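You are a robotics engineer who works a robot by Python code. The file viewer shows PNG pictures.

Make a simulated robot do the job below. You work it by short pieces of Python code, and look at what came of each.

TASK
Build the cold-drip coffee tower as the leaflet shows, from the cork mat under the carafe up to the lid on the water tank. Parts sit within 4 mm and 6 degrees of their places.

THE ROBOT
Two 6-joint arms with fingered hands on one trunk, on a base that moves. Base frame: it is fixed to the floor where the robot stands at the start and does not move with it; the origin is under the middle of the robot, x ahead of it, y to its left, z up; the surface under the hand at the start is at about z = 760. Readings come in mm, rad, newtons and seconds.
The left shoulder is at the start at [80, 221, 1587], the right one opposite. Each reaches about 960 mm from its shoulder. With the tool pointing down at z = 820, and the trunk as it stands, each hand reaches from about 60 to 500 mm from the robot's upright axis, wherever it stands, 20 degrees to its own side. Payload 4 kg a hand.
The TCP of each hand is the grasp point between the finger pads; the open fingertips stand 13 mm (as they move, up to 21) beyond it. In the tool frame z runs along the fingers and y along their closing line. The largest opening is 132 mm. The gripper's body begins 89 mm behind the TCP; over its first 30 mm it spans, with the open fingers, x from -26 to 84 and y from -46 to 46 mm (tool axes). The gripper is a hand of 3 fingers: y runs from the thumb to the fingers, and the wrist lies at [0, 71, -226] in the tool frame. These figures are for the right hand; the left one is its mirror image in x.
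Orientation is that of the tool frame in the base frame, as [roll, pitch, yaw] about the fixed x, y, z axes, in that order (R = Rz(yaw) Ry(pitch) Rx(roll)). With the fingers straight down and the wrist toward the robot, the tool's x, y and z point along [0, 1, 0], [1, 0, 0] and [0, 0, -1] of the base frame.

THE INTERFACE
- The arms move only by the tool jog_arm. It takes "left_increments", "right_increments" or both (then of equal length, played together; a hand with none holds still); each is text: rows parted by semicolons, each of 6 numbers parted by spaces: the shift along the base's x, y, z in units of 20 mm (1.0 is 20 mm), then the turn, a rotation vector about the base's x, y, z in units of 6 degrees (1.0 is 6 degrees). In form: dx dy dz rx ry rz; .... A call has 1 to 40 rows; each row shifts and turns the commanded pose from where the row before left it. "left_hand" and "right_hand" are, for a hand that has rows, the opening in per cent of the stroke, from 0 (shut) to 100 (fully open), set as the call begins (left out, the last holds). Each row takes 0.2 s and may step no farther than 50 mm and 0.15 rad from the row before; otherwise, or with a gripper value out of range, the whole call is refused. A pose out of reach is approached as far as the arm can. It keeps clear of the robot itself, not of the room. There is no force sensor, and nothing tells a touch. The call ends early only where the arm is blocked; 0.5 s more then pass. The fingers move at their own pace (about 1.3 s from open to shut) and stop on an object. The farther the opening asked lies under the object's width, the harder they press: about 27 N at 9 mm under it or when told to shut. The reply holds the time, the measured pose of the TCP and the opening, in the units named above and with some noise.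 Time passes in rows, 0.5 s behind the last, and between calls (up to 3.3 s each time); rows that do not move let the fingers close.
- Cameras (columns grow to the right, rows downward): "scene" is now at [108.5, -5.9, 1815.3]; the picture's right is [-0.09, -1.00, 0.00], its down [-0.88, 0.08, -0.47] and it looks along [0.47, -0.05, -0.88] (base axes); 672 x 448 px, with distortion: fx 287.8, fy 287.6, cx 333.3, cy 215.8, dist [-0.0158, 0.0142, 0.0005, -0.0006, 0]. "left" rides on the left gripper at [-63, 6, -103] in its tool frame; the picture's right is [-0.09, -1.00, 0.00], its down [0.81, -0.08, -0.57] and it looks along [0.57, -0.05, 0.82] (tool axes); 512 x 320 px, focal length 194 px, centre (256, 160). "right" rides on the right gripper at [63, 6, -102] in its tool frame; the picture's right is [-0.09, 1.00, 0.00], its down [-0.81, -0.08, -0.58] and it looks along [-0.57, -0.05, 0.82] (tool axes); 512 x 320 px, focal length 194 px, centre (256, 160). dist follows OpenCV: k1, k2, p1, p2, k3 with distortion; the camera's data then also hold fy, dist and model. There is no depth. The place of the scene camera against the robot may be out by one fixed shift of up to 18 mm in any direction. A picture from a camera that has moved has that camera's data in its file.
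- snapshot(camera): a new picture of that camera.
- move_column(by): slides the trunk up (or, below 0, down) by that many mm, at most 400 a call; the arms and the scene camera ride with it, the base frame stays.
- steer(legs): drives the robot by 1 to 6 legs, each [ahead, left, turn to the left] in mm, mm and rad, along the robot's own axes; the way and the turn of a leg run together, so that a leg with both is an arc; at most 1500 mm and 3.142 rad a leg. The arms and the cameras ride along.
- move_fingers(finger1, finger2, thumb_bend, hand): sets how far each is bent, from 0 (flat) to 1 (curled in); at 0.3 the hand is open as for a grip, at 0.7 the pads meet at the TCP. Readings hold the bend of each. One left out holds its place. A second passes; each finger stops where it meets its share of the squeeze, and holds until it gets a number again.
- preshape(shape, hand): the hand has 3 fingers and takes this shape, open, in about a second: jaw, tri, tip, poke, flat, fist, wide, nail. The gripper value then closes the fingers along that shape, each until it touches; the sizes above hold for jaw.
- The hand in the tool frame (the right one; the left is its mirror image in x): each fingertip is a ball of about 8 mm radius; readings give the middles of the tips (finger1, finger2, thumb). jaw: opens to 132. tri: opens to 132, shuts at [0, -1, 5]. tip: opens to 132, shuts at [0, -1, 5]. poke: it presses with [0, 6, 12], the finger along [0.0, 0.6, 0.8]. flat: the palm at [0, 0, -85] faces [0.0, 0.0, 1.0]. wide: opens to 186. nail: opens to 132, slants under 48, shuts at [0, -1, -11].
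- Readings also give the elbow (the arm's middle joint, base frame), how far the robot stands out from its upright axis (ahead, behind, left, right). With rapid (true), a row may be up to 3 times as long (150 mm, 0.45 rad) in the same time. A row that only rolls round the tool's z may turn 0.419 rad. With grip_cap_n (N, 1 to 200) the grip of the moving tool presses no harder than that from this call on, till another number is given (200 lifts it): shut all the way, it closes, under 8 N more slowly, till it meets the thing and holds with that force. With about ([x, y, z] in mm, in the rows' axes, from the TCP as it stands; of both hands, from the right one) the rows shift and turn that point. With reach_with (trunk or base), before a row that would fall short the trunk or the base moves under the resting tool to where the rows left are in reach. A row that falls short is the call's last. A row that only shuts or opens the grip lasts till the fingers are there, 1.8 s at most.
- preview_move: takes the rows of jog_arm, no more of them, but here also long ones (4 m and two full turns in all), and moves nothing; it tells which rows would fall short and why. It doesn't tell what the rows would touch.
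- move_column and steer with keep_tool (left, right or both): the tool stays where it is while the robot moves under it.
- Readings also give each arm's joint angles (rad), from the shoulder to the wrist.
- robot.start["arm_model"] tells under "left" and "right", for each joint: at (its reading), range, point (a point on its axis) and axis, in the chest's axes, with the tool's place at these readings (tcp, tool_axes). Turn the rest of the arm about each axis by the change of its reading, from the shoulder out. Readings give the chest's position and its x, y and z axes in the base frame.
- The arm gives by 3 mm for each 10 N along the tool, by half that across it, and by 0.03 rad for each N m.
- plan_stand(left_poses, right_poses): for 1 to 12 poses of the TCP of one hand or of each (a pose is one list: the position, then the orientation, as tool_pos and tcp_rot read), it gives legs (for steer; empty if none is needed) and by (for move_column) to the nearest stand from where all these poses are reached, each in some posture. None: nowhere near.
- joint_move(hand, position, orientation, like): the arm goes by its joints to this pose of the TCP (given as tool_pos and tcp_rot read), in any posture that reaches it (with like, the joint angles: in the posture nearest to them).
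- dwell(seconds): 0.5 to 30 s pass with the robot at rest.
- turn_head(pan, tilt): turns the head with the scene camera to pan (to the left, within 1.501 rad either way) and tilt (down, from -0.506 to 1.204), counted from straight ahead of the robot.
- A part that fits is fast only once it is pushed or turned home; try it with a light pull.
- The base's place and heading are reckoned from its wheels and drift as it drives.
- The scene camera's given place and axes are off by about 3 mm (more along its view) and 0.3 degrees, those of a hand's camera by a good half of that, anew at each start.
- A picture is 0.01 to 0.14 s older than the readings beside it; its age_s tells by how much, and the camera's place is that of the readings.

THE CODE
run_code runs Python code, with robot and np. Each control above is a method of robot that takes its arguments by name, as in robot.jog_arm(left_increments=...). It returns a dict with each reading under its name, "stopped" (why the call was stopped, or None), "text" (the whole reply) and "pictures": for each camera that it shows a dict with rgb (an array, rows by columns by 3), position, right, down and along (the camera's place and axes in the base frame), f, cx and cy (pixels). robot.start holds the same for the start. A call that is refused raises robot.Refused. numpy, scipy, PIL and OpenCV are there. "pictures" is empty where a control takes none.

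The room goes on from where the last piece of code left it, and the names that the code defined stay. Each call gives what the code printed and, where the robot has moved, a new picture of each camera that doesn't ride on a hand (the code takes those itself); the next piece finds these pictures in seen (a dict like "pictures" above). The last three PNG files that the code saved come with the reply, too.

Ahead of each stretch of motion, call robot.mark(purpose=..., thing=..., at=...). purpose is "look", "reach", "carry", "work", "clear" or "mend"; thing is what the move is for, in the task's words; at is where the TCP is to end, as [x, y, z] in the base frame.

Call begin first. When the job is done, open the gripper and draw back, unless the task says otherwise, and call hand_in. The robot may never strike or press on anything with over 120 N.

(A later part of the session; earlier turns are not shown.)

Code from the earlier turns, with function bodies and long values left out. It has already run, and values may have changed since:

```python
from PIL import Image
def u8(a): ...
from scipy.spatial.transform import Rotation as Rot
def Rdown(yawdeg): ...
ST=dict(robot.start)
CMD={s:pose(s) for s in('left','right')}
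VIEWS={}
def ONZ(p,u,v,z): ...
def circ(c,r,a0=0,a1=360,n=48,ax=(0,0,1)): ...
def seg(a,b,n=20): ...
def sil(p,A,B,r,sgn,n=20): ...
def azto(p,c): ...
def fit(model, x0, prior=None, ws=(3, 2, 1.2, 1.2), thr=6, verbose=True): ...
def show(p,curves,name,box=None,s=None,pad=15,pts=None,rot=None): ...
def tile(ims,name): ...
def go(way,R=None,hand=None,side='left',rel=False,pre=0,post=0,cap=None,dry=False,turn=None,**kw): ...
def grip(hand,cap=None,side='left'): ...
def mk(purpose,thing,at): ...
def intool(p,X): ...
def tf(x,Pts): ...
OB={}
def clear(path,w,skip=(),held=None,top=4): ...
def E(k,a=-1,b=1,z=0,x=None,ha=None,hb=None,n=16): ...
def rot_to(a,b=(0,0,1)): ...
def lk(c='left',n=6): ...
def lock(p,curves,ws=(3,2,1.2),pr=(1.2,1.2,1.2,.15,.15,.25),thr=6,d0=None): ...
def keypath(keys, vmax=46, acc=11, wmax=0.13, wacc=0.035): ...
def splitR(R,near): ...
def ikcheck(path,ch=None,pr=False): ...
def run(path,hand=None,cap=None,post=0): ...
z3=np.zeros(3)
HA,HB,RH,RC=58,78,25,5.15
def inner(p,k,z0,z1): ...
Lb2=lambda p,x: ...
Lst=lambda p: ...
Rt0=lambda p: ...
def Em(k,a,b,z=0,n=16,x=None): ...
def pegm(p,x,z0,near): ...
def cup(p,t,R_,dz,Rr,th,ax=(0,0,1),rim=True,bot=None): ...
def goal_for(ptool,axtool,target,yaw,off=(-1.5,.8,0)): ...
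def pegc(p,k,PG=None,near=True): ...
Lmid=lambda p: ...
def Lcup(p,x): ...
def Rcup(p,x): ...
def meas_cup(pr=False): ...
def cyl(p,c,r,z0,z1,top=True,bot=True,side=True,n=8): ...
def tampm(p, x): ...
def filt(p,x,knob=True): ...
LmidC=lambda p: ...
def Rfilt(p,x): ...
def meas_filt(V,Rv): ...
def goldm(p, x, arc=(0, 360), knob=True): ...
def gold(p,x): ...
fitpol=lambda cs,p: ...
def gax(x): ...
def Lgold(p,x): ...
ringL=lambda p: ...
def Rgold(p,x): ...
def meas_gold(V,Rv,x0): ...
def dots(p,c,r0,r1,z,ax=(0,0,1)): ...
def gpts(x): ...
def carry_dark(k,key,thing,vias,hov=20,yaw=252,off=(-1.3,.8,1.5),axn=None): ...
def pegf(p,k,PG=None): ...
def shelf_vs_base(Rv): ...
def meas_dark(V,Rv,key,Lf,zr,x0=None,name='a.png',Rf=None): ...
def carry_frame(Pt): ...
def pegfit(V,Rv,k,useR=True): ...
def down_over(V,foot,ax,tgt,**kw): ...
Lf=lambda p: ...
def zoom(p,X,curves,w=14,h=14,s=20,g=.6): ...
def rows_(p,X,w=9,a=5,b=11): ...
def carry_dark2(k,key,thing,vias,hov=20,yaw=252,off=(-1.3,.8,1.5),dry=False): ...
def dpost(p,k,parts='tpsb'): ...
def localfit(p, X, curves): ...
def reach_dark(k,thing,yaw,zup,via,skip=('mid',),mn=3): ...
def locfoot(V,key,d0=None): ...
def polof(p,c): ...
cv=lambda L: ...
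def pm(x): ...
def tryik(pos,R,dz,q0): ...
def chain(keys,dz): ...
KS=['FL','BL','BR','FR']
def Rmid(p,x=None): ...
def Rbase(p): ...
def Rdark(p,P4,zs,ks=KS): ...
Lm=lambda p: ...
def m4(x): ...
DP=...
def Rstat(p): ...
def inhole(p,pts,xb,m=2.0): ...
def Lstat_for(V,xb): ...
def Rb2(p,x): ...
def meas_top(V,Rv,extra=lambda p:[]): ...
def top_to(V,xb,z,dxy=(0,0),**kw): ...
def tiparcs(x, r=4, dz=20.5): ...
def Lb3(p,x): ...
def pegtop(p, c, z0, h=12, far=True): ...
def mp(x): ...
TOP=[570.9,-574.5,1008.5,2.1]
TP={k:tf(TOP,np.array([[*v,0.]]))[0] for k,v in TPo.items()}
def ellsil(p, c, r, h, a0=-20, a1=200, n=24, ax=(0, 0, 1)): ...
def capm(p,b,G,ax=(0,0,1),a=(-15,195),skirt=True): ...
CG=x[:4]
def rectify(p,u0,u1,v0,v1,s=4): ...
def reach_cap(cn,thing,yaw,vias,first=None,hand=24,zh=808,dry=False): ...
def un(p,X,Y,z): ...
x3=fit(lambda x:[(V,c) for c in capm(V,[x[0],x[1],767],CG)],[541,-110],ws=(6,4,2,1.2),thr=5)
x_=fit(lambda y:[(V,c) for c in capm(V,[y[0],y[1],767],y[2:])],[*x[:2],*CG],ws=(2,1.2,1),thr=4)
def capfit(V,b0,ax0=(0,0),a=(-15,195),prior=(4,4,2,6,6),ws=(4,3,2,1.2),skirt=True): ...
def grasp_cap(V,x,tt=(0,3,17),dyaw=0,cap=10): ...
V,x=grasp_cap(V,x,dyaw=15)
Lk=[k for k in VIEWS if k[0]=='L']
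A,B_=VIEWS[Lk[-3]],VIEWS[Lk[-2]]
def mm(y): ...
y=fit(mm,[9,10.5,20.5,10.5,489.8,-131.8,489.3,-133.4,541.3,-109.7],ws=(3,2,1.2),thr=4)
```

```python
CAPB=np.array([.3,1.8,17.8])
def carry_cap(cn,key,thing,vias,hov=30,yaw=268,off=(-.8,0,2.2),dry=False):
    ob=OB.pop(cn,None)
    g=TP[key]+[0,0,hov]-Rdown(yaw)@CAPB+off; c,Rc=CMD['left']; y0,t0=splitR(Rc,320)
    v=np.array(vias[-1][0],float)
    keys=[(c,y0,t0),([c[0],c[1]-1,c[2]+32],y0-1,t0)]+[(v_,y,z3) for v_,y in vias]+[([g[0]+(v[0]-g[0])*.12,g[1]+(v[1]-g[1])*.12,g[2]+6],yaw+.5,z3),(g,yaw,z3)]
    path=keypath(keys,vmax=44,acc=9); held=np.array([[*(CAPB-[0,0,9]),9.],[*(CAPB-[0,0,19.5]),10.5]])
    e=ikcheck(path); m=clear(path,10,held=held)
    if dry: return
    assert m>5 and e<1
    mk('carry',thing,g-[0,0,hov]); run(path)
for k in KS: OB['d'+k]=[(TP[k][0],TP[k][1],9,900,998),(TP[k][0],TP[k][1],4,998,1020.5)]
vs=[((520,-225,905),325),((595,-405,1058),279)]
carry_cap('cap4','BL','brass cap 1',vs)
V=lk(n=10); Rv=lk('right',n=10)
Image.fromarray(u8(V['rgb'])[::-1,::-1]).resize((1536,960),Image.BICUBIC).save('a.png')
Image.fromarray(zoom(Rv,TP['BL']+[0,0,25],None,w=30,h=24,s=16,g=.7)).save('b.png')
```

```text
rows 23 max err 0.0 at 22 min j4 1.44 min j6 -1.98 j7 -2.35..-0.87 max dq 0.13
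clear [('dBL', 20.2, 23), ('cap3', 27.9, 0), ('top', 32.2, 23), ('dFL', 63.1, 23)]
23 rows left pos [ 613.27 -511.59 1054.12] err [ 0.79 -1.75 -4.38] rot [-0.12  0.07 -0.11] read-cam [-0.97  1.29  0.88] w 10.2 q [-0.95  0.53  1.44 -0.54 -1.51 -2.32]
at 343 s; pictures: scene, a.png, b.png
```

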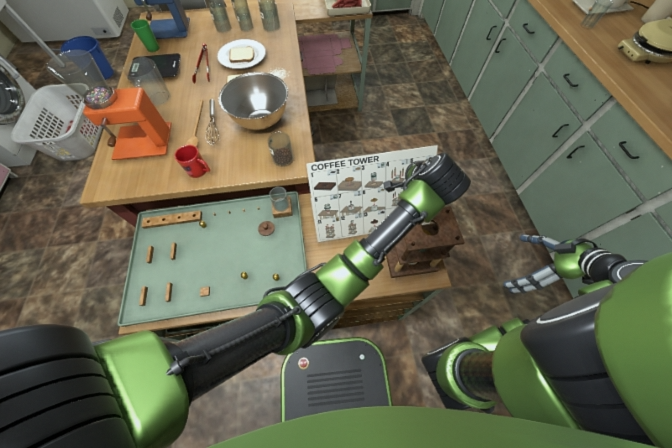

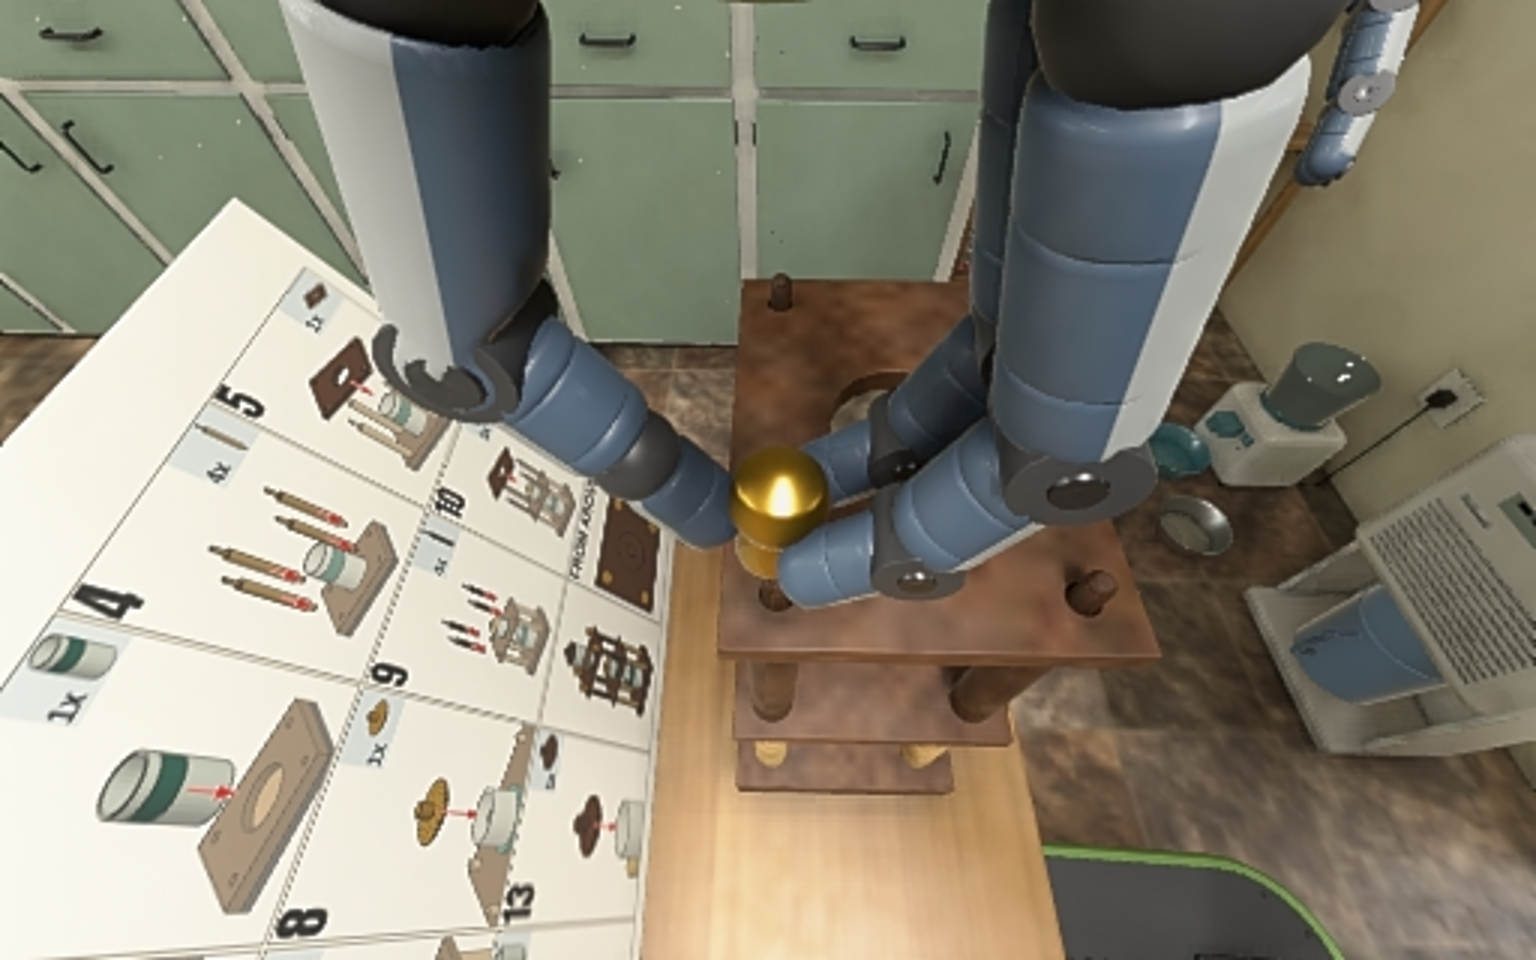

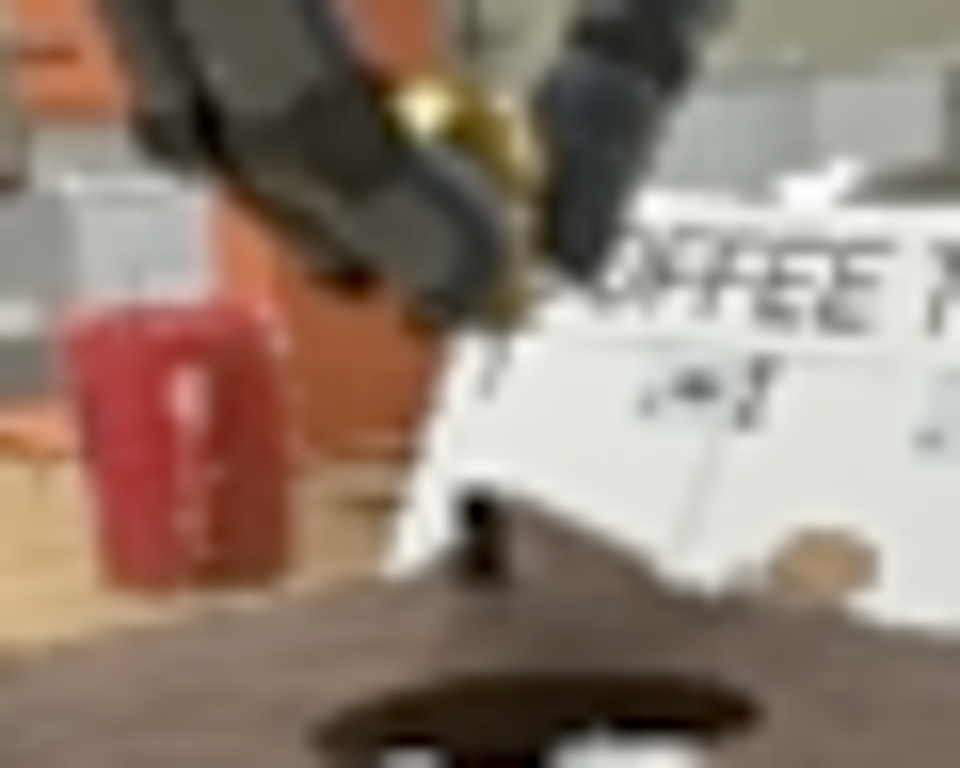

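```python
def Et(k,a,b,z=0,n=16): return E(k,a,b,z=z,x=TOP,ha=HA,hb=HB,n=n)
def Rtop_(p):
    return [Et('R',-.8,.8,-10,16),Et('R',-.55,.55),Et('F',-.65,.65,n=12),Et('B',-.6,.5),Et('L',-.5,.5,n=8),tf(TOP,seg([HA,-HB,-2],[HA,-HB,-8],5)),tf(TOP,seg([-HA,HB,-2],[-HA,HB,-8],5)),tf(TOP,circ([0,0,0],RH,n=24))]
def Rall(p):
    out=Rmid(p)+Rbase(p)+Rtop_(p)
    for k,lo in(('FL',-80),('BR',-70),('FR',-35)):
        c=DP[k]; out+=[sil(p,c+[0,0,lo],c+[0,0,-8],9,s_,10) for s_ in(-1,1)]
    return out
LT={'BL':lambda p:[Et('B',.68,.98,n=12),Et('B',-.95,.1,n=20),(Et('L',-.95,.95,n=30),-1),Et('F',.55,.97,n=10),Et('R',-.3,.55,n=10),tf(TOP,circ([0,0,0],RH,-85,-10,10))]+pegtop(p,TP['BR'],TOP[2])+pegtop(p,TP['FL'],TOP[2])}
def meas_cap(V,Rv,key,b0=None,a=(15,165),bot=(-70,0)):
    lock(V,LT[key](V),ws=(5,3,2,1.2),pr=(2,2,2,.25,.25,.3),thr=5); lock(Rv,Rall(Rv),ws=(2,1.5,1.2),pr=(1.5,1.5,1,.1,.1,.1))
    b0=V['tcp']+V['tR']@(CAPB if b0 is None else np.array(b0))
    def cm(x):
        b=x[:3]; ax=np.array([x[3]/100,x[4]/100,1]); az=azto(V,b)
        return [ellsil(V,b+ax*CG[2],CG[1],CG[3],-25,205,30),circ(b,CG[0],az+bot[0],az+bot[1],12)]
    for pr in ([4,4,4,.3,.3],[4,4,4,8,8]):
        x=fit(lambda x:[(V,c) for c in cm(x)],[*b0,0,0],prior=pr,ws=(4,3,2,1.2),thr=4); print('bottom-peg',x[:3]-TP[key],'tool',intool(V,x[:3]),'lean',np.degrees(x[3:]/100))
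        if pr[3]<1: x1=x
    b=x1[:3]
    tile([show(V,cv(LT[key](V)),None,s=3),zoom(V,b+[0,0,5],cm(x1)+pegtop(V,TP[key],TOP[2]),w=24,h=34,s=10,g=.8),zoom(Rv,b,[circ(b,CG[0],n=16),ellsil(Rv,b+[0,0,CG[2]],CG[1],CG[3]),circ(TP[key],4,n=10),circ(TP[key]+[0,0,12],2.2,n=6)],w=13,h=22,s=15,g=.7)],'a.png')
    return x1,x
CG=np.array([8.76,10.45,19.5,10.7])
x1,x=meas_cap(V,Rv,'BL',b0=(.3,1.8,15))
```

```text
fit [-1.53  2.06  1.67  0.29 -0.3   0.01] n 120 of 124 med px 0.19
fit [-0.72  0.59 -0.02  0.18 -0.    0.03] n 243 of 258 med px 0.19
fit [ 611.65 -508.92 1040.71   -6.61   -0.05] n 39 of 42 med px 0.13
bottom-peg [ 0.18  1.15 32.21] tool [-0.02  0.7  14.78] lean [-3.79 -0.03]
fit [ 611.67 -509.25 1039.93   -6.55   -1.63] n 39 of 42 med px 0.11
bottom-peg [ 0.2   0.82 31.43] tool [ 0.32  0.67 15.56] lean [-3.75 -0.93]
at 343 s; pictures: a.png
```

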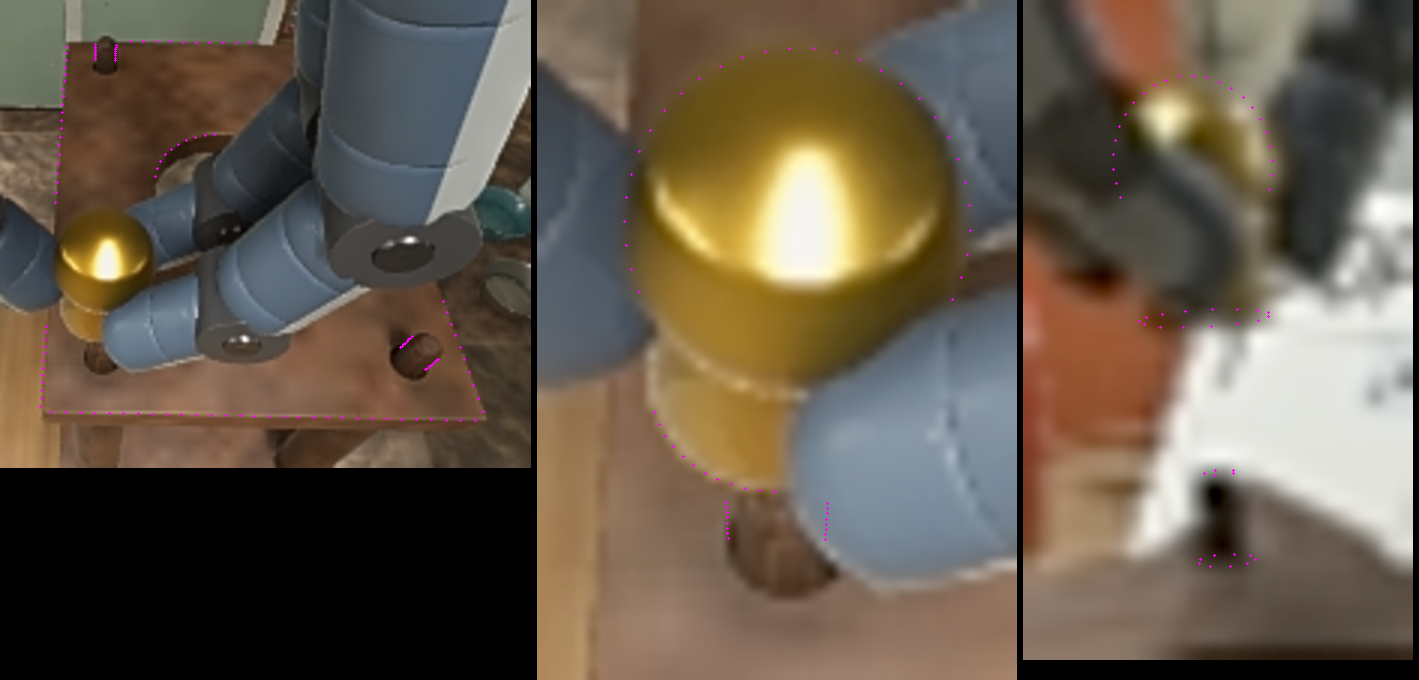

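```python
b=(x1[:3]+x[:3])/2; ax=np.array([x1[3]/100,0,1.]); CAPB=intool(V,b); CAPAX=ax@V['tR']
down_over(V,b,ax,TP['BL']+[0,0,14])
V=lk(n=10); Rv=lk('right',n=10)
def meas_cap(V,Rv,key,a=(15,165),bot=(-70,0)):
    lock(V,LT[key](V),ws=(5,3,2,1.2),pr=(2,2,2,.25,.25,.3),thr=5); lock(Rv,Rall(Rv),ws=(2,1.5,1.2),pr=(1.5,1.5,1,.1,.1,.1))
    b0=V['tcp']+V['tR']@CAPB; a0=V['tR']@CAPAX; a0=a0[:2]/a0[2]*100
    def cm(x):
        b=x[:3]; ax=np.array([x[3]/100,x[4]/100,1]); az=azto(V,b)
        return [ellsil(V,b+ax*CG[2],CG[1],CG[3],-25,205,30),circ(b,CG[0],az+bot[0],az+bot[1],12,ax)]
    x=fit(lambda x:[(V,c) for c in cm(x)],[*b0,*a0],prior=[3,3,1.5,5,2],ws=(4,3,2,1.2),thr=4); b=x[:3]; ax=np.array([x[3]/100,x[4]/100,1])
    print('bottom-peg',b-TP[key],'tool',intool(V,b),'lean',np.degrees(x[3:]/100))
    tile([show(V,cv(LT[key](V)),None,s=3),zoom(V,b+[0,0,5],cm(x)+pegtop(V,TP[key],TOP[2]),w=24,h=34,s=10,g=.8),zoom(Rv,b,[circ(b,CG[0],n=16),ellsil(Rv,b+ax*CG[2],CG[1],CG[3]),circ(TP[key],4,n=10),circ(TP[key]+[0,0,12],2.2,n=6)],w=13,h=22,s=15,g=.7)],'a.png')
    return b,ax
b,ax=meas_cap(V,Rv,'BL')
```

```text
shift [  0.81  -0.98 -17.9 ] turn [0.   3.78 0.  ]
4 rows left pos [ 613.39 -512.04 1035.97] err [ 0.11 -1.23 -4.63] rot [ 0.01  0.04 -0.13] read-cam [0.01 0.94 1.03] w 10.2 q [-0.93  0.55  1.37 -0.48 -1.5  -2.32]
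fit [ 0.9   1.32  2.72  0.23  0.11 -0.32] n 117 of 124 med px 0.19
fit [-0.63  0.36  0.13  0.18  0.01  0.08] n 239 of 258 med px 0.2
fit [ 612.17 -510.04 1023.81   -0.05   -0.86] n 39 of 42 med px 0.12
bottom-peg [ 0.71  0.03 15.31] tool [-0.15  0.57 14.71] lean [-0.03 -0.49]
at 344 s; pictures: scene, a.png
```

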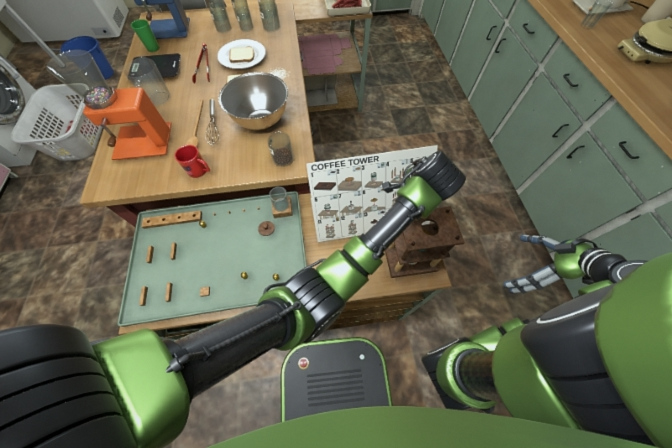

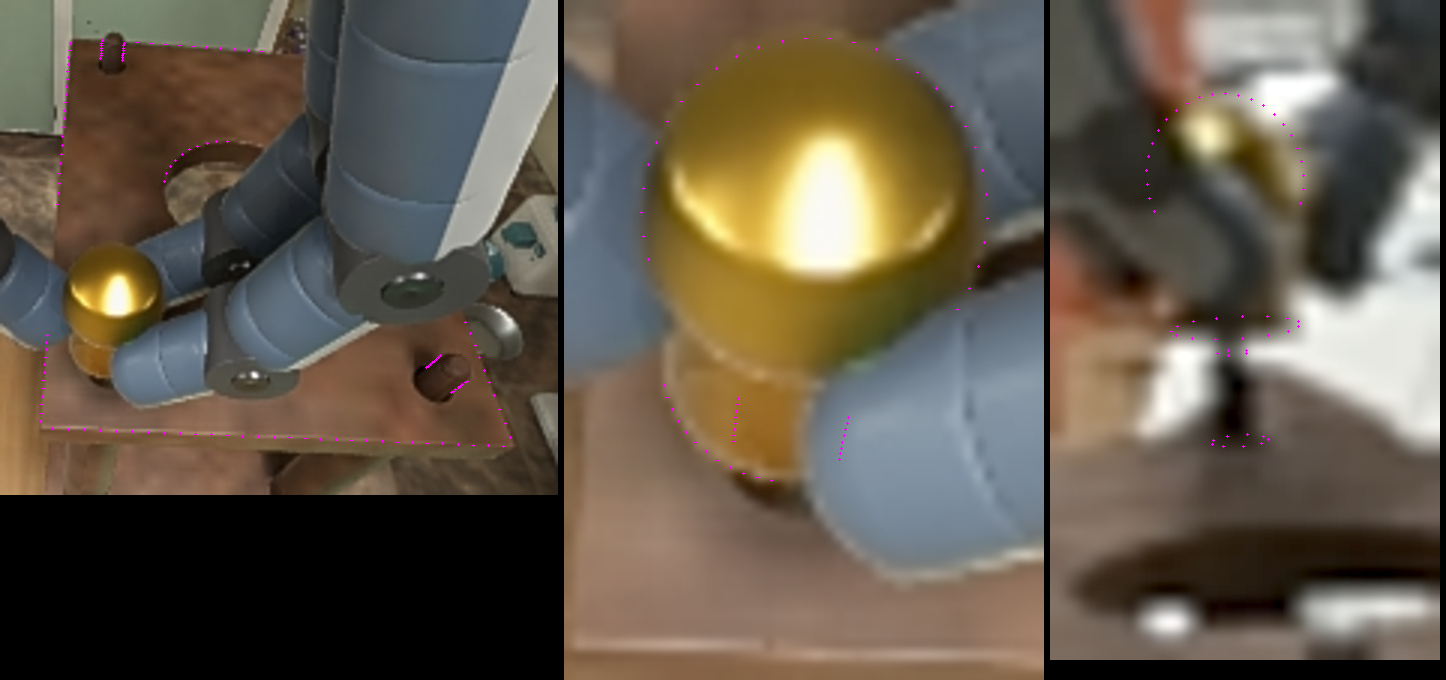

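```python
c=CMD['left'][0]; d=TP['BL']-b
go([c+[d[0],d[1],-1.5],c+[d[0],d[1],d[2]+.3]],rel=True,vmax=4,acc=2,blend=.5)
V=lk(n=10); Rv=lk('right',n=10)
b,ax=meas_cap(V,Rv,'BL')
```

```text
6 rows left pos [ 612.94 -511.4  1021.51] err [ 0.37 -0.55 -4.09] rot [-0.02  0.05 -0.06] read-cam [0.26 0.1  2.49] w 10.7 q [-0.93  0.54  1.35 -0.48 -1.47 -2.3 ]
fit [-0.71  1.32  2.22  0.05 -0.08  0.18] n 118 of 124 med px 0.18
fit [-0.34  0.49  0.03  0.12 -0.07  0.2 ] n 235 of 258 med px 0.2
fit [ 611.22 -510.05 1009.59   -0.21   -0.13] n 41 of 42 med px 0.18
bottom-peg [-0.25  0.02  1.09] tool [ 0.06  0.41 14.14] lean [-0.12 -0.07]
at 346 s; pictures: scene, a.png
```

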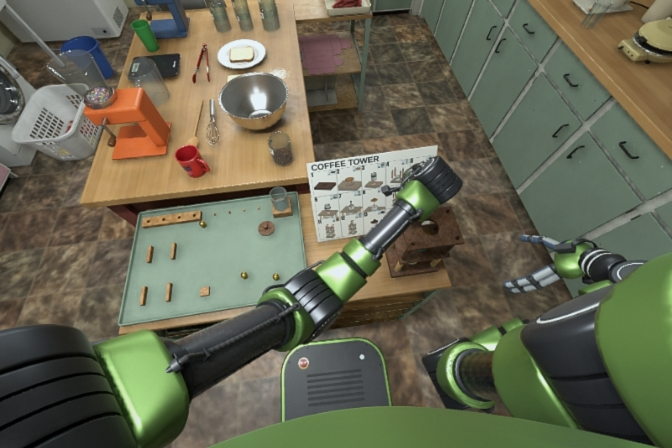

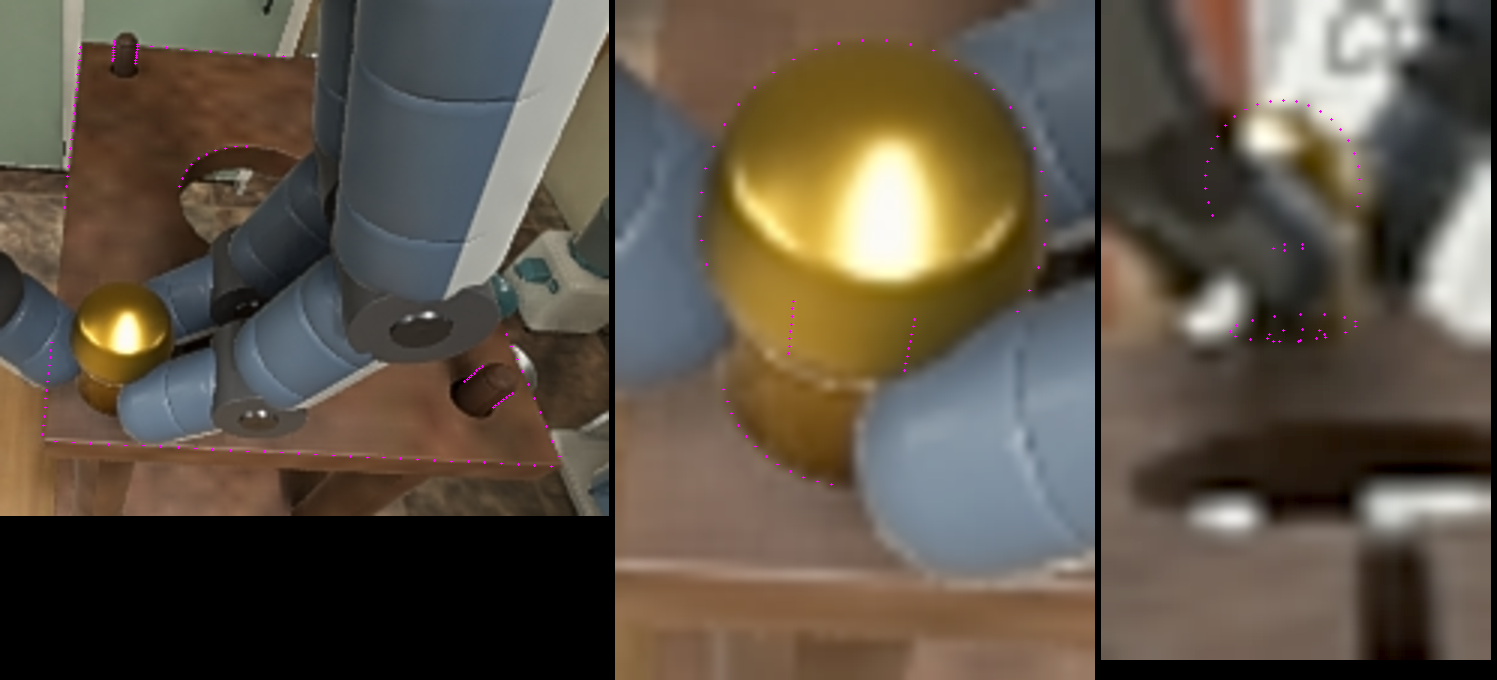

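```python
c=CMD['left'][0]; go([c+[0,0,-2.0]],rel=True,vmax=2,acc=2)
def release(thing,key,up=1.5):
    c,Rc=CMD['left']; mk('clear',thing,c+[0,0,up]); run([(c,Rc),(c+[0,0,.3],Rc),(c+[0,0,up],Rc)],hand=24)
    OB['c'+key]=[(TP[key][0],TP[key][1],10.5,1008,1039)]
release('brass cap 1','BL')
V=lk(n=10); Rv=lk('right',n=10)
b,ax=meas_cap(V,Rv,'BL',bot=(-70,70))
vs=[((600,-420,1060),274),((555,-215,905),281)]
reach_cap('cap3','brass cap 2',285,vs,first=1058,dry=True)
```

```text
2 rows left pos [ 613.15 -511.52 1021.11] err [ 0.58 -0.67 -2.48] rot [-0.03  0.04 -0.07] read-cam [0.25 0.22 2.49] w 10.2 q [-0.93  0.54  1.34 -0.48 -1.47 -2.3 ]
2 rows left pos [ 615.04 -512.35 1020.4 ] err [ 2.46 -1.5  -4.7 ] rot [-0.1   0.09 -0.01] read-cam [-1.64  1.45  0.5 ] w 31.1 q [-0.93  0.54  1.35 -0.48 -1.47 -2.3 ]
fit [-1.23  1.68  1.4   0.22 -0.01 -0.3 ] n 116 of 124 med px 0.2
fit [-0.77  0.69  0.23  0.14 -0.01  0.07] n 239 of 258 med px 0.2
fit [ 611.57 -509.45 1010.79    0.08    1.49] n 40 of 42 med px 0.16
bottom-peg [0.1  0.62 2.29] tool [-0.73  1.22 10.87] lean [0.04 0.86]
rows 19 max err 0.0 at 7 min j4 1.36 min j6 -1.63 j7 -2.46..-2.31 max dq 0.11
clear [('cBL', 6.2, 0), ('cap3', 8.2, 17), ('dBL', 20.6, 0), ('top', 25.2, 0)]
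at 348 s; pictures: scene, a.png
```

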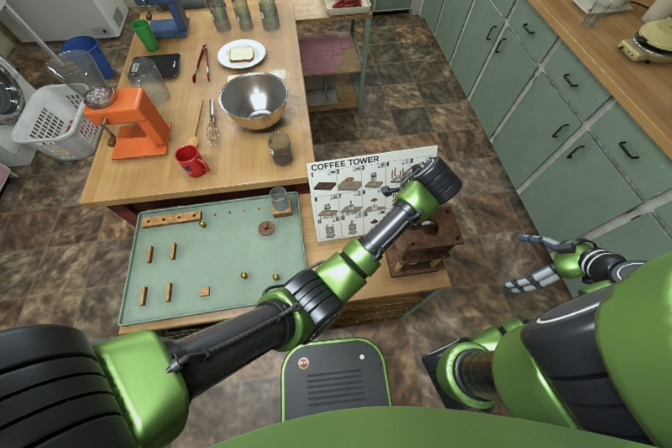

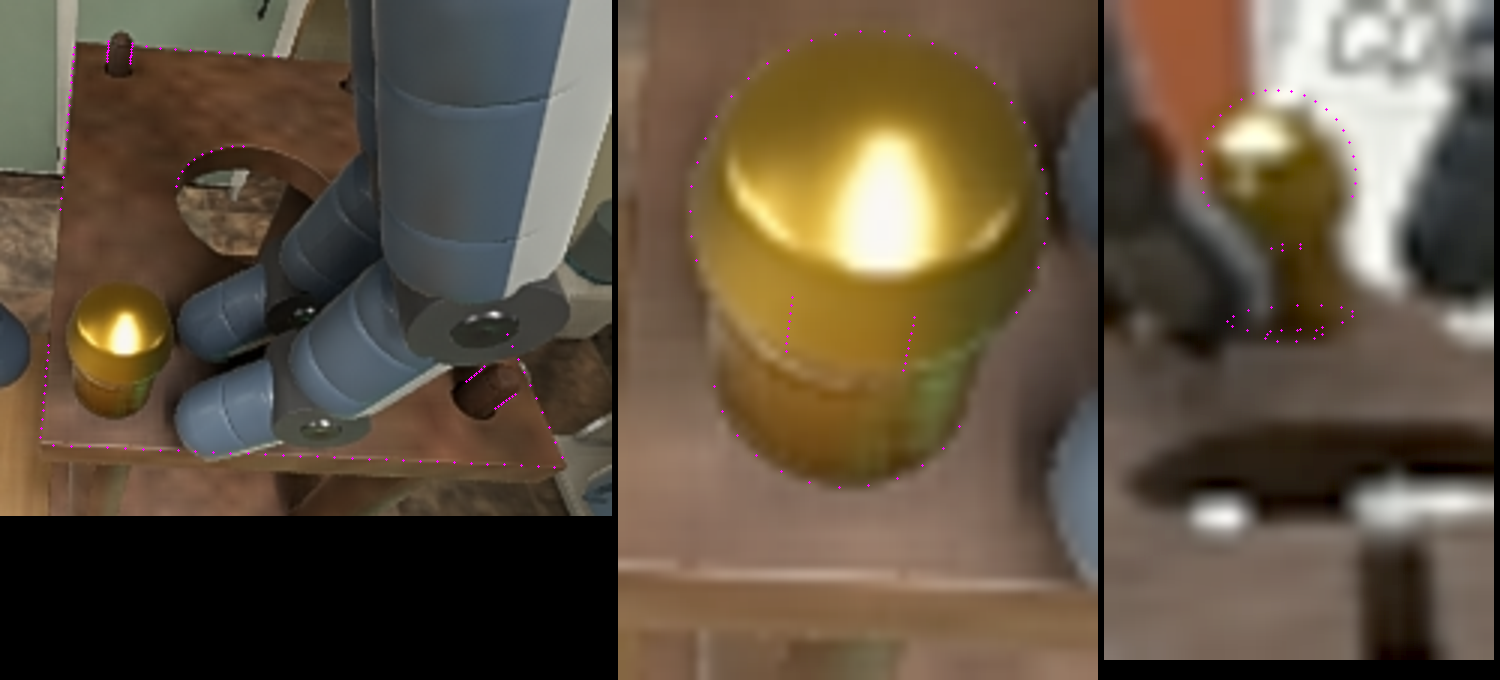

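```python
V,x=reach_cap('cap3','brass cap 2',285,vs,first=1058)
```

```text
rows 19 max err 0.0 at 7 min j4 1.36 min j6 -1.63 j7 -2.46..-2.31 max dq 0.11
clear [('cBL', 6.2, 0), ('cap3', 8.2, 17), ('dBL', 20.6, 0), ('top', 25.2, 0)]
19 rows left pos [ 542.36 -108.34  807.04] err [-0.57 -0.2  -3.46] rot [-0.37  0.38 -0.34] read-cam [ 0.14  0.24 -0.44] w 31.1 q [-0.26 -0.29  1.73 -0.42 -0.87 -2.44]
fit [ 541.66 -110.49  767.72] n 44 of 44 med px 0.11
in tool [ 1.73  0.91 39.34]
at 352 s; pictures: scene, a.png
```

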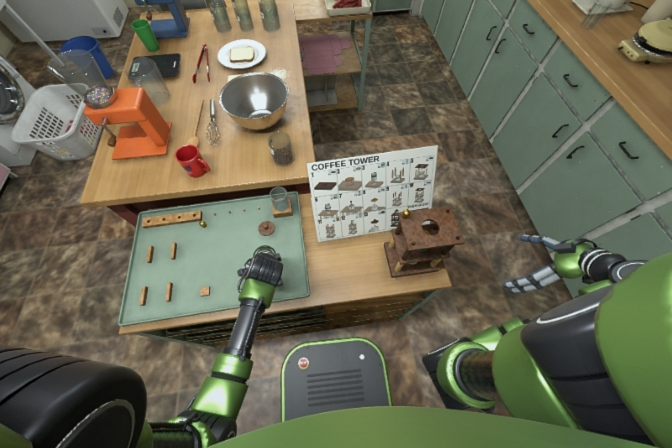

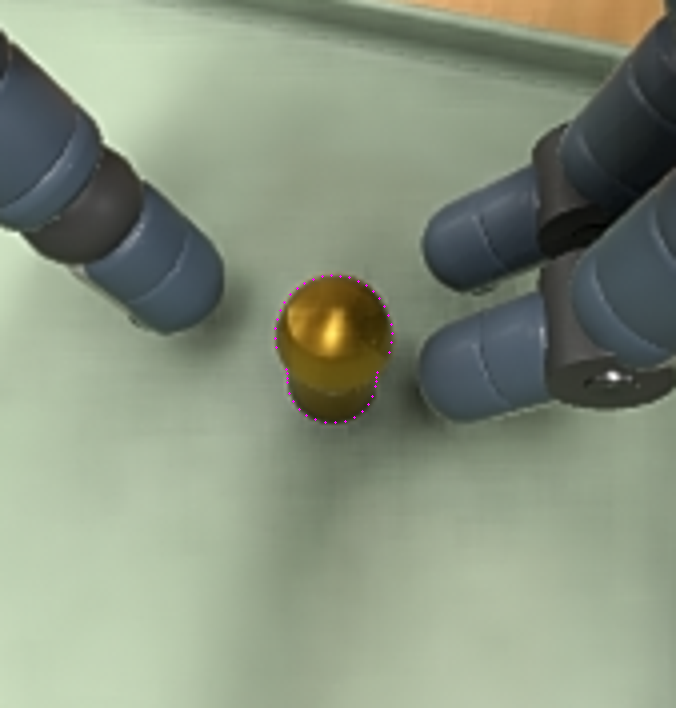

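```python
V,x=grasp_cap(V,x,tt=(0,2.2,16.6))
assert 8<ST['left_width']<13
def carry_cap(cn,key,thing,vias,hov=30,yaw=268,off=(-.3,.2,2.8),dry=False):
    ob=OB.pop(cn,None)
    g,y1,t1=goal_for(CAPB,CAPAX/np.linalg.norm(CAPAX),TP[key]+[0,0,hov],yaw,off); c,Rc=CMD['left']; y0,t0=splitR(Rc,320)
    v=np.array(vias[-1][0],float)
    keys=[(c,y0,t0),([c[0],c[1]-1,c[2]+32],y0-.5,t0)]+[(v_,y,t1*(i+1)/len(vias)) for i,(v_,y) in enumerate(vias)]+[([g[0]+(v[0]-g[0])*.1,g[1]+(v[1]-g[1])*.1,g[2]+14],y1+.5,t1),(g,y1,t1)]
    path=keypath(keys,vmax=44,acc=9); held=np.array([[*(CAPB-[0,0,9]),9.],[*(CAPB-[0,0,19.5]),10.5]])
    e=ikcheck(path); m=clear(path,10,held=held)
    if dry: return
    assert m>5 and e<1
    mk('carry',thing,g-[0,0,hov]); run(path)
vs=[((540,-215,905),280),((530,-410,1055),268)]
carry_cap('cap3','FL','brass cap 2',vs,hov=22,yaw=264,dry=True)
```

```text
d [  1.53  -1.49 -22.74]
5 rows left pos [ 544.6  -109.95  785.92] err [ 0.13 -0.32 -1.84] rot [-0.33  0.34 -0.29] read-cam [ 1.    1.45 -0.42] w 31.1 q [-0.27 -0.27  1.65 -0.45 -0.81 -2.4 ]
fit [ 542.15 -110.95  769.24] n 44 of 44 med px 0.12
before closing [ 0.28  2.5  16.7 ]
left pos [ 544.6  -109.85  785.72] err [ 0.13 -0.22 -2.04] rot [-0.33  0.34 -0.29] read-cam [ 1.    1.45 -0.42] w 9.5 q [-0.27 -0.27  1.65 -0.45 -0.81 -2.4 ]
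[[-11.9, 12.6, 4.5], [12.2, 14.8, 5.0], [-0.5, -11.6, 3.4]]
fit [ 543.18 -112.15  767.98   -6.82   -7.81] n 37 of 44 med px 0.08
in tool [ 1.79  1.83 17.77] ball [ 3.01  3.64 -1.72]
rows 19 max err 0.0 at 18 min j4 1.58 min j6 -1.70 j7 -2.46..-2.32 max dq 0.11
clear [('dFL', 12.8, 19), ('top', 24.8, 19), ('cBL', 35.5, 19), ('dBL', 52.9, 19)]
at 355 s; pictures: scene, a.png
```

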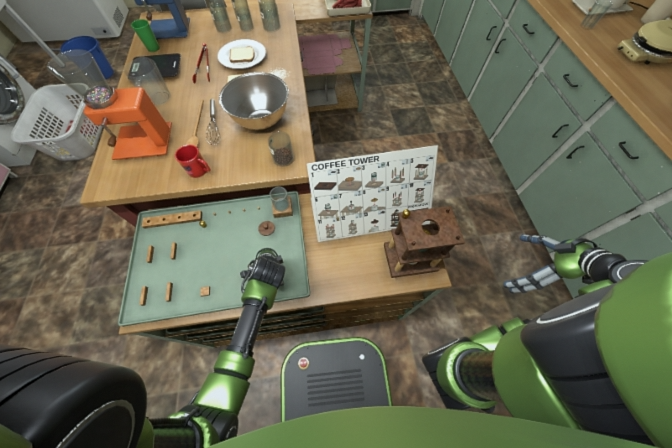

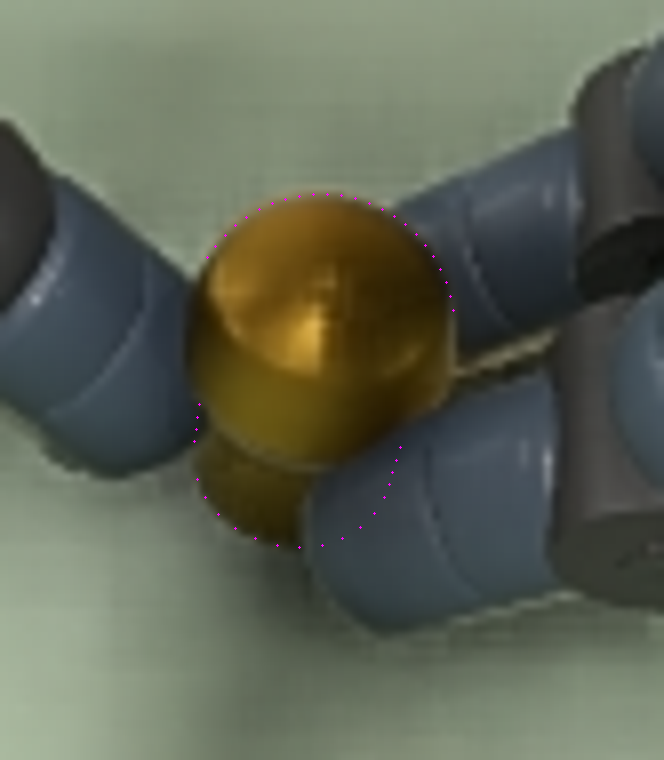

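```python
carry_cap('cap3','FL','brass cap 2',vs,hov=20,yaw=264)
V=lk(n=10); Rv=lk('right',n=10)
Image.fromarray(u8(V['rgb'])[::-1,::-1]).resize((1536,960),Image.BICUBIC).save('b.png')
```

```text
rows 19 max err 0.0 at 18 min j4 1.58 min j6 -1.70 j7 -2.46..-2.31 max dq 0.11
clear [('dFL', 10.8, 19), ('top', 22.8, 19), ('cBL', 33.9, 19), ('dBL', 51.5, 19)]
19 rows left pos [ 528.52 -515.35 1041.38] err [ 1.14 -1.51 -5.01] rot [-0.02  0.54 -0.16] read-cam [0.18 1.15 1.12] w 8.3 q [-1.06  0.43  1.58 -0.5  -1.61 -2.31]
at 360 s; pictures: scene, b.png
```

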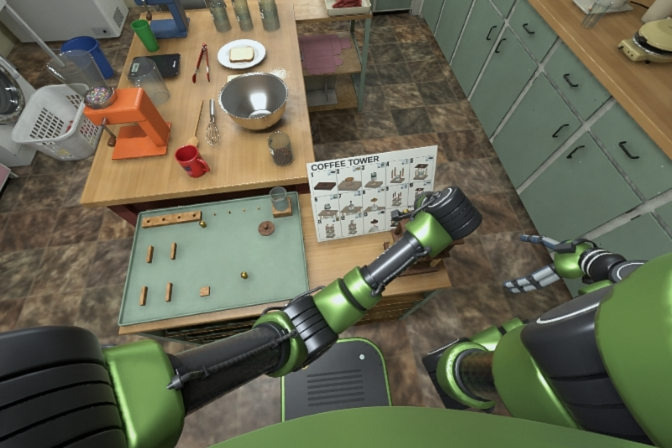

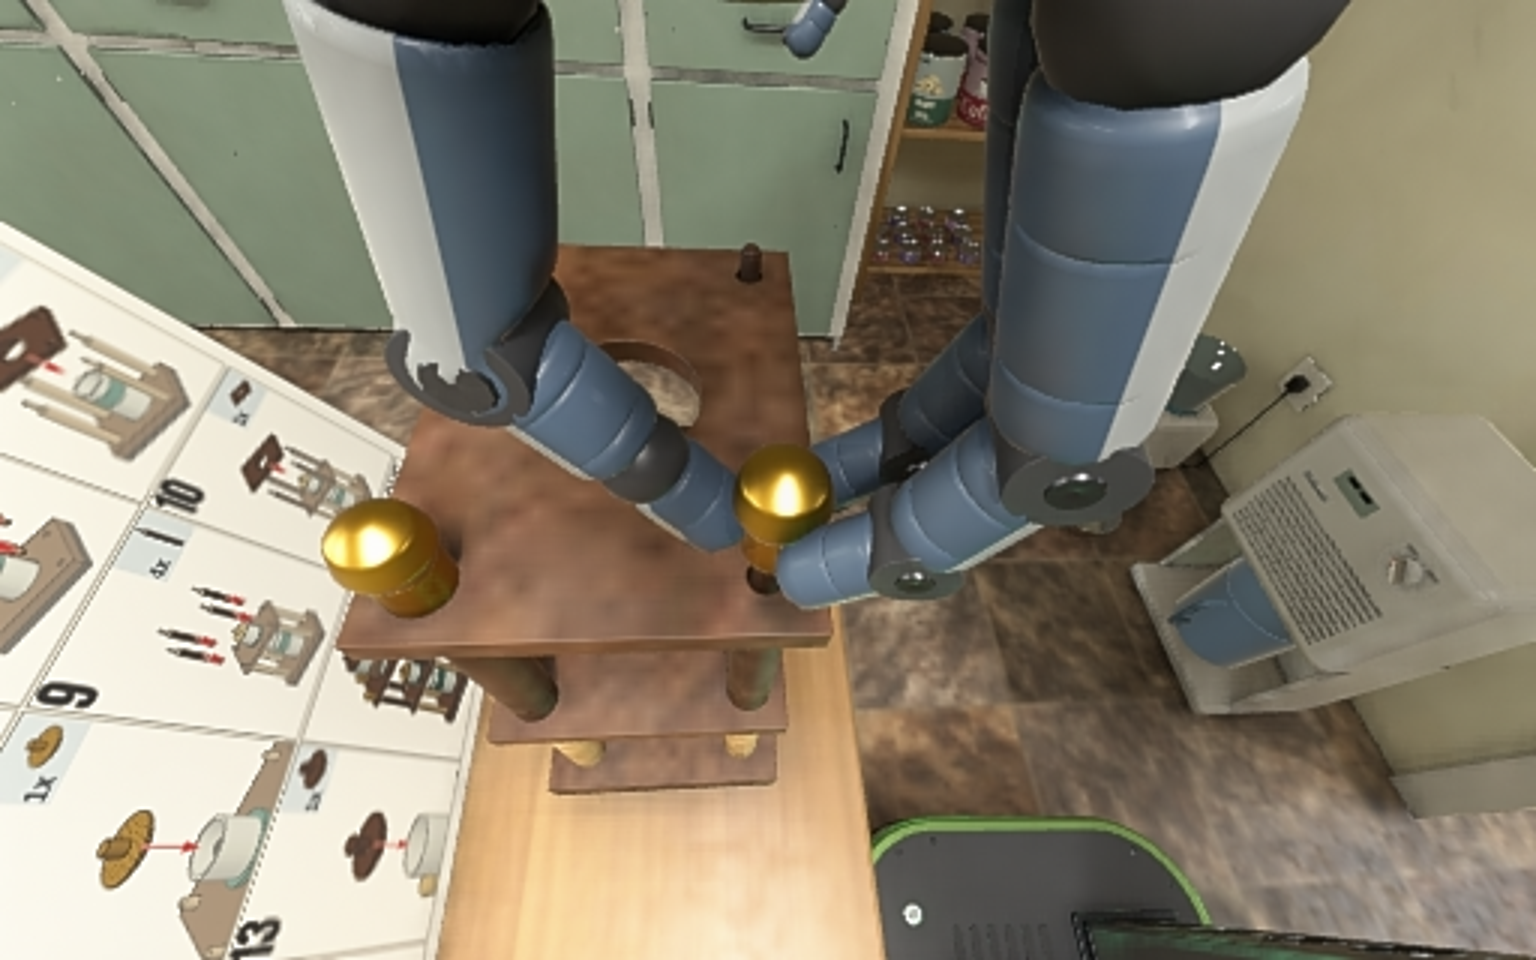

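```python
LT['FL']=lambda p:[Et('F',.93,.99,n=4),Et('F',-.95,.1,n=20),(Et('L',-.95,.95,n=30),-1),Et('B',.88,.98,n=6),Et('B',.2,.45,n=6),Et('R',-.55,.4,n=10),tf(TOP,circ([0,0,0],RH,-175,-100,10))]+pegtop(p,TP['FR'],TOP[2])
b,ax=meas_cap(V,Rv,'FL')
```

```text
fit [ 0.2   1.99  2.    0.16  0.17 -0.27] n 101 of 102 med px 0.18
fit [-1.    0.38 -0.13  0.18 -0.06  0.07] n 232 of 258 med px 0.2
fit [ 525.11 -514.19 1027.5     3.23   -0.79] n 42 of 42 med px 0.18
bottom-peg [-0.94 -0.19 19.  ] tool [ 1.51  1.69 15.91] lean [ 1.85 -0.45]
at 360 s; pictures: a.png
```

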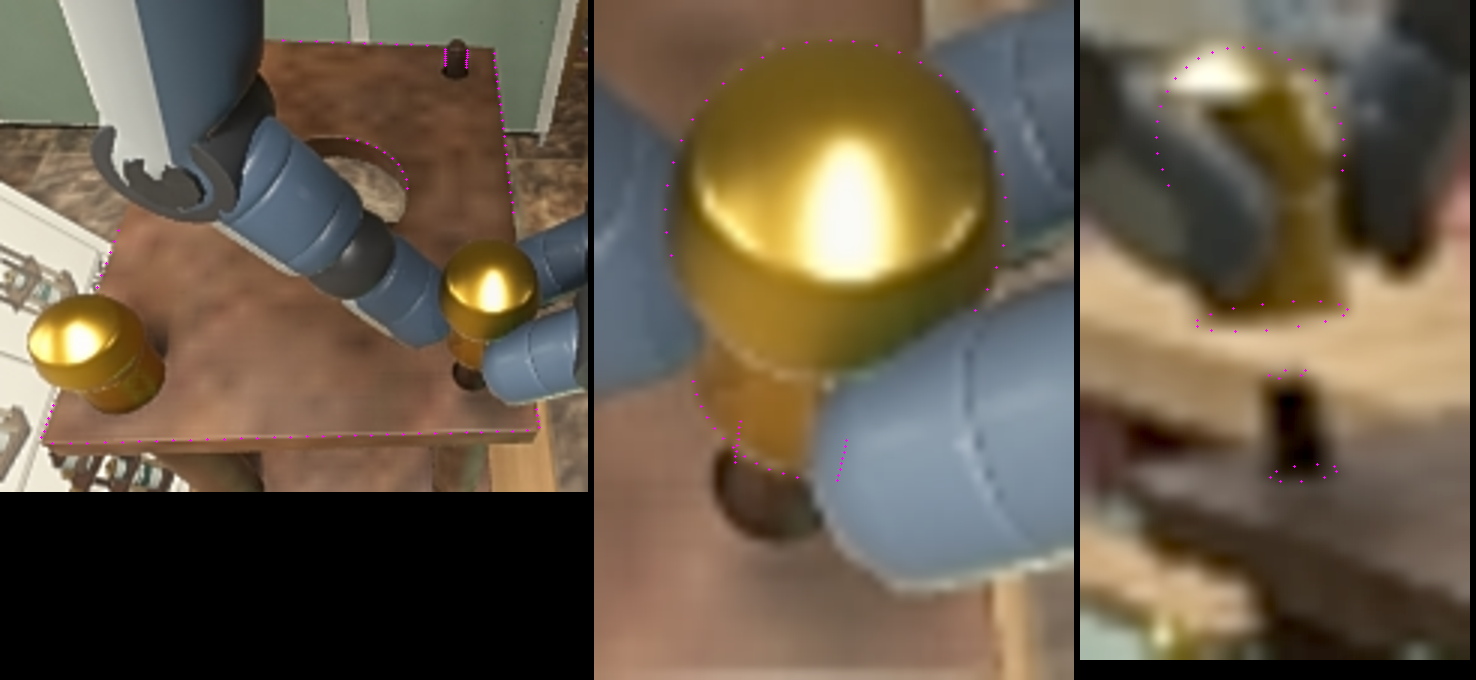

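```python
def seat_cap(V,b,ax,key,over=.2):
    D=rot_to(ax); d=TP[key]+[0,0,over]+D@(V['tcp']-b)-V['tcp']; c,Rc=CMD['left']; gap=b[2]-TP[key][2]-13.5
    print('shift',d,'turn',np.degrees(Rot.from_matrix(D).as_rotvec()))
    f=max(gap,1.2)/abs(d[2])
    go([c+[d[0],d[1],d[2]*f],c+d],D@Rc,rel=True,vmax=4,acc=2,blend=.8,rspan=(0,max(f,.2)))
seat_cap(V,b,ax,'FL')
V=lk(n=10); Rv=lk('right',n=10); b,ax=meas_cap(V,Rv,'FL')
```

```text
shift [  0.43   0.31 -18.72] turn [-0.45 -1.85  0.  ]
6 rows left pos [ 527.98 -515.8  1023.81] err [ 0.17 -2.28 -3.87] rot [-0.15  0.42 -0.23] read-cam [ 1.62  2.6  -0.21] w 8.3 q [-1.07  0.4   1.57 -0.53 -1.55 -2.28]
fit [ 0.78  2.62  1.39  0.16  0.04 -0.15] n 98 of 102 med px 0.13
fit [-1.09  0.5  -0.14  0.2  -0.05  0.04] n 232 of 258 med px 0.21
fit [ 526.47 -514.23 1010.54   -2.56    6.9 ] n 42 of 42 med px 0.15
bottom-peg [ 0.42 -0.23  2.04] tool [ 1.5   1.36 14.56] lean [-1.47  3.95]
at 361 s; pictures: scene, a.png
```

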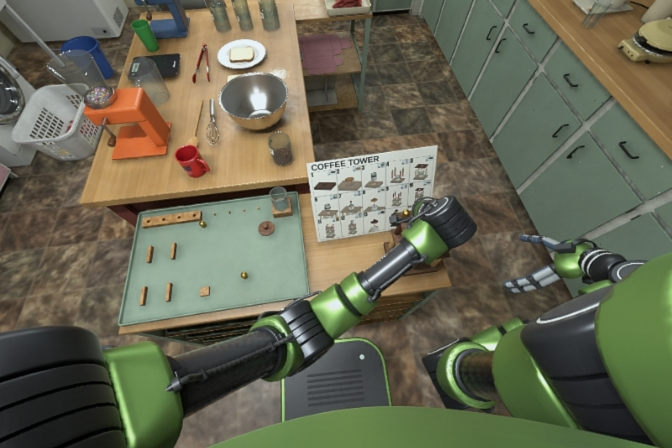

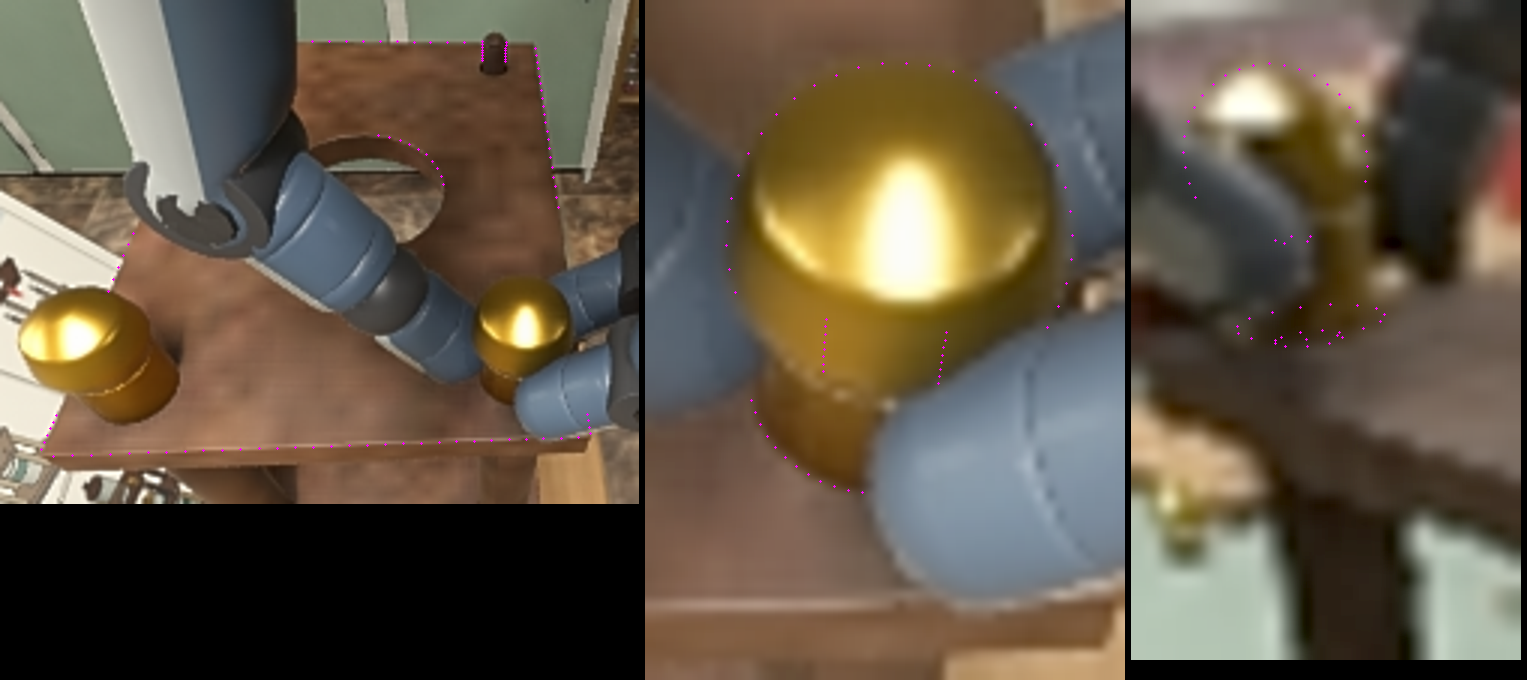

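```python
release('brass cap 2','FL',up=3.5)
V=lk(n=10); Rv=lk('right',n=10)
def check_cap(V,Rv,key):
    lock(V,LT[key](V),ws=(5,3,2,1.2),pr=(2,2,2,.25,.25,.3),thr=5); lock(Rv,Rall(Rv),ws=(2,1.5,1.2),pr=(1.5,1.5,1,.1,.1,.1))
    x=capfit(V,TP[key],prior=(2,2,2,4,4),ws=(4,3,2,1.2)); b=x[:3]; print('bottom-peg',b-TP[key],'lean',np.degrees(x[3:]/100))
    tile([zoom(V,b+[0,0,10],capm(V,TP[key],CG),w=24,h=34,s=9,g=.8),zoom(Rv,b+[0,0,10],capm(Rv,TP[key],CG),w=16,h=20,s=15,g=.7)],'a.png')
check_cap(V,Rv,'FL')
```

```text
2 rows left pos [ 530.18 -514.43 1026.77] err [ 2.37 -0.91 -4.41] rot [-0.11  0.53 -0.23] read-cam [-0.28  0.13 -0.07] w 32.1 q [-1.07  0.41  1.57 -0.53 -1.56 -2.28]
fit [-1.52  0.88  0.37  0.12 -0.09 -0.15] n 101 of 102 med px 0.11
fit [-0.79  0.44 -0.08  0.19 -0.04  0.08] n 237 of 258 med px 0.2
fit [ 526.29 -513.93 1009.91   -2.88    0.3 ] n 42 of 44 med px 0.19
bottom-peg [0.23 0.07 1.41] lean [-1.65  0.17]
at 363 s; pictures: scene, a.png
```

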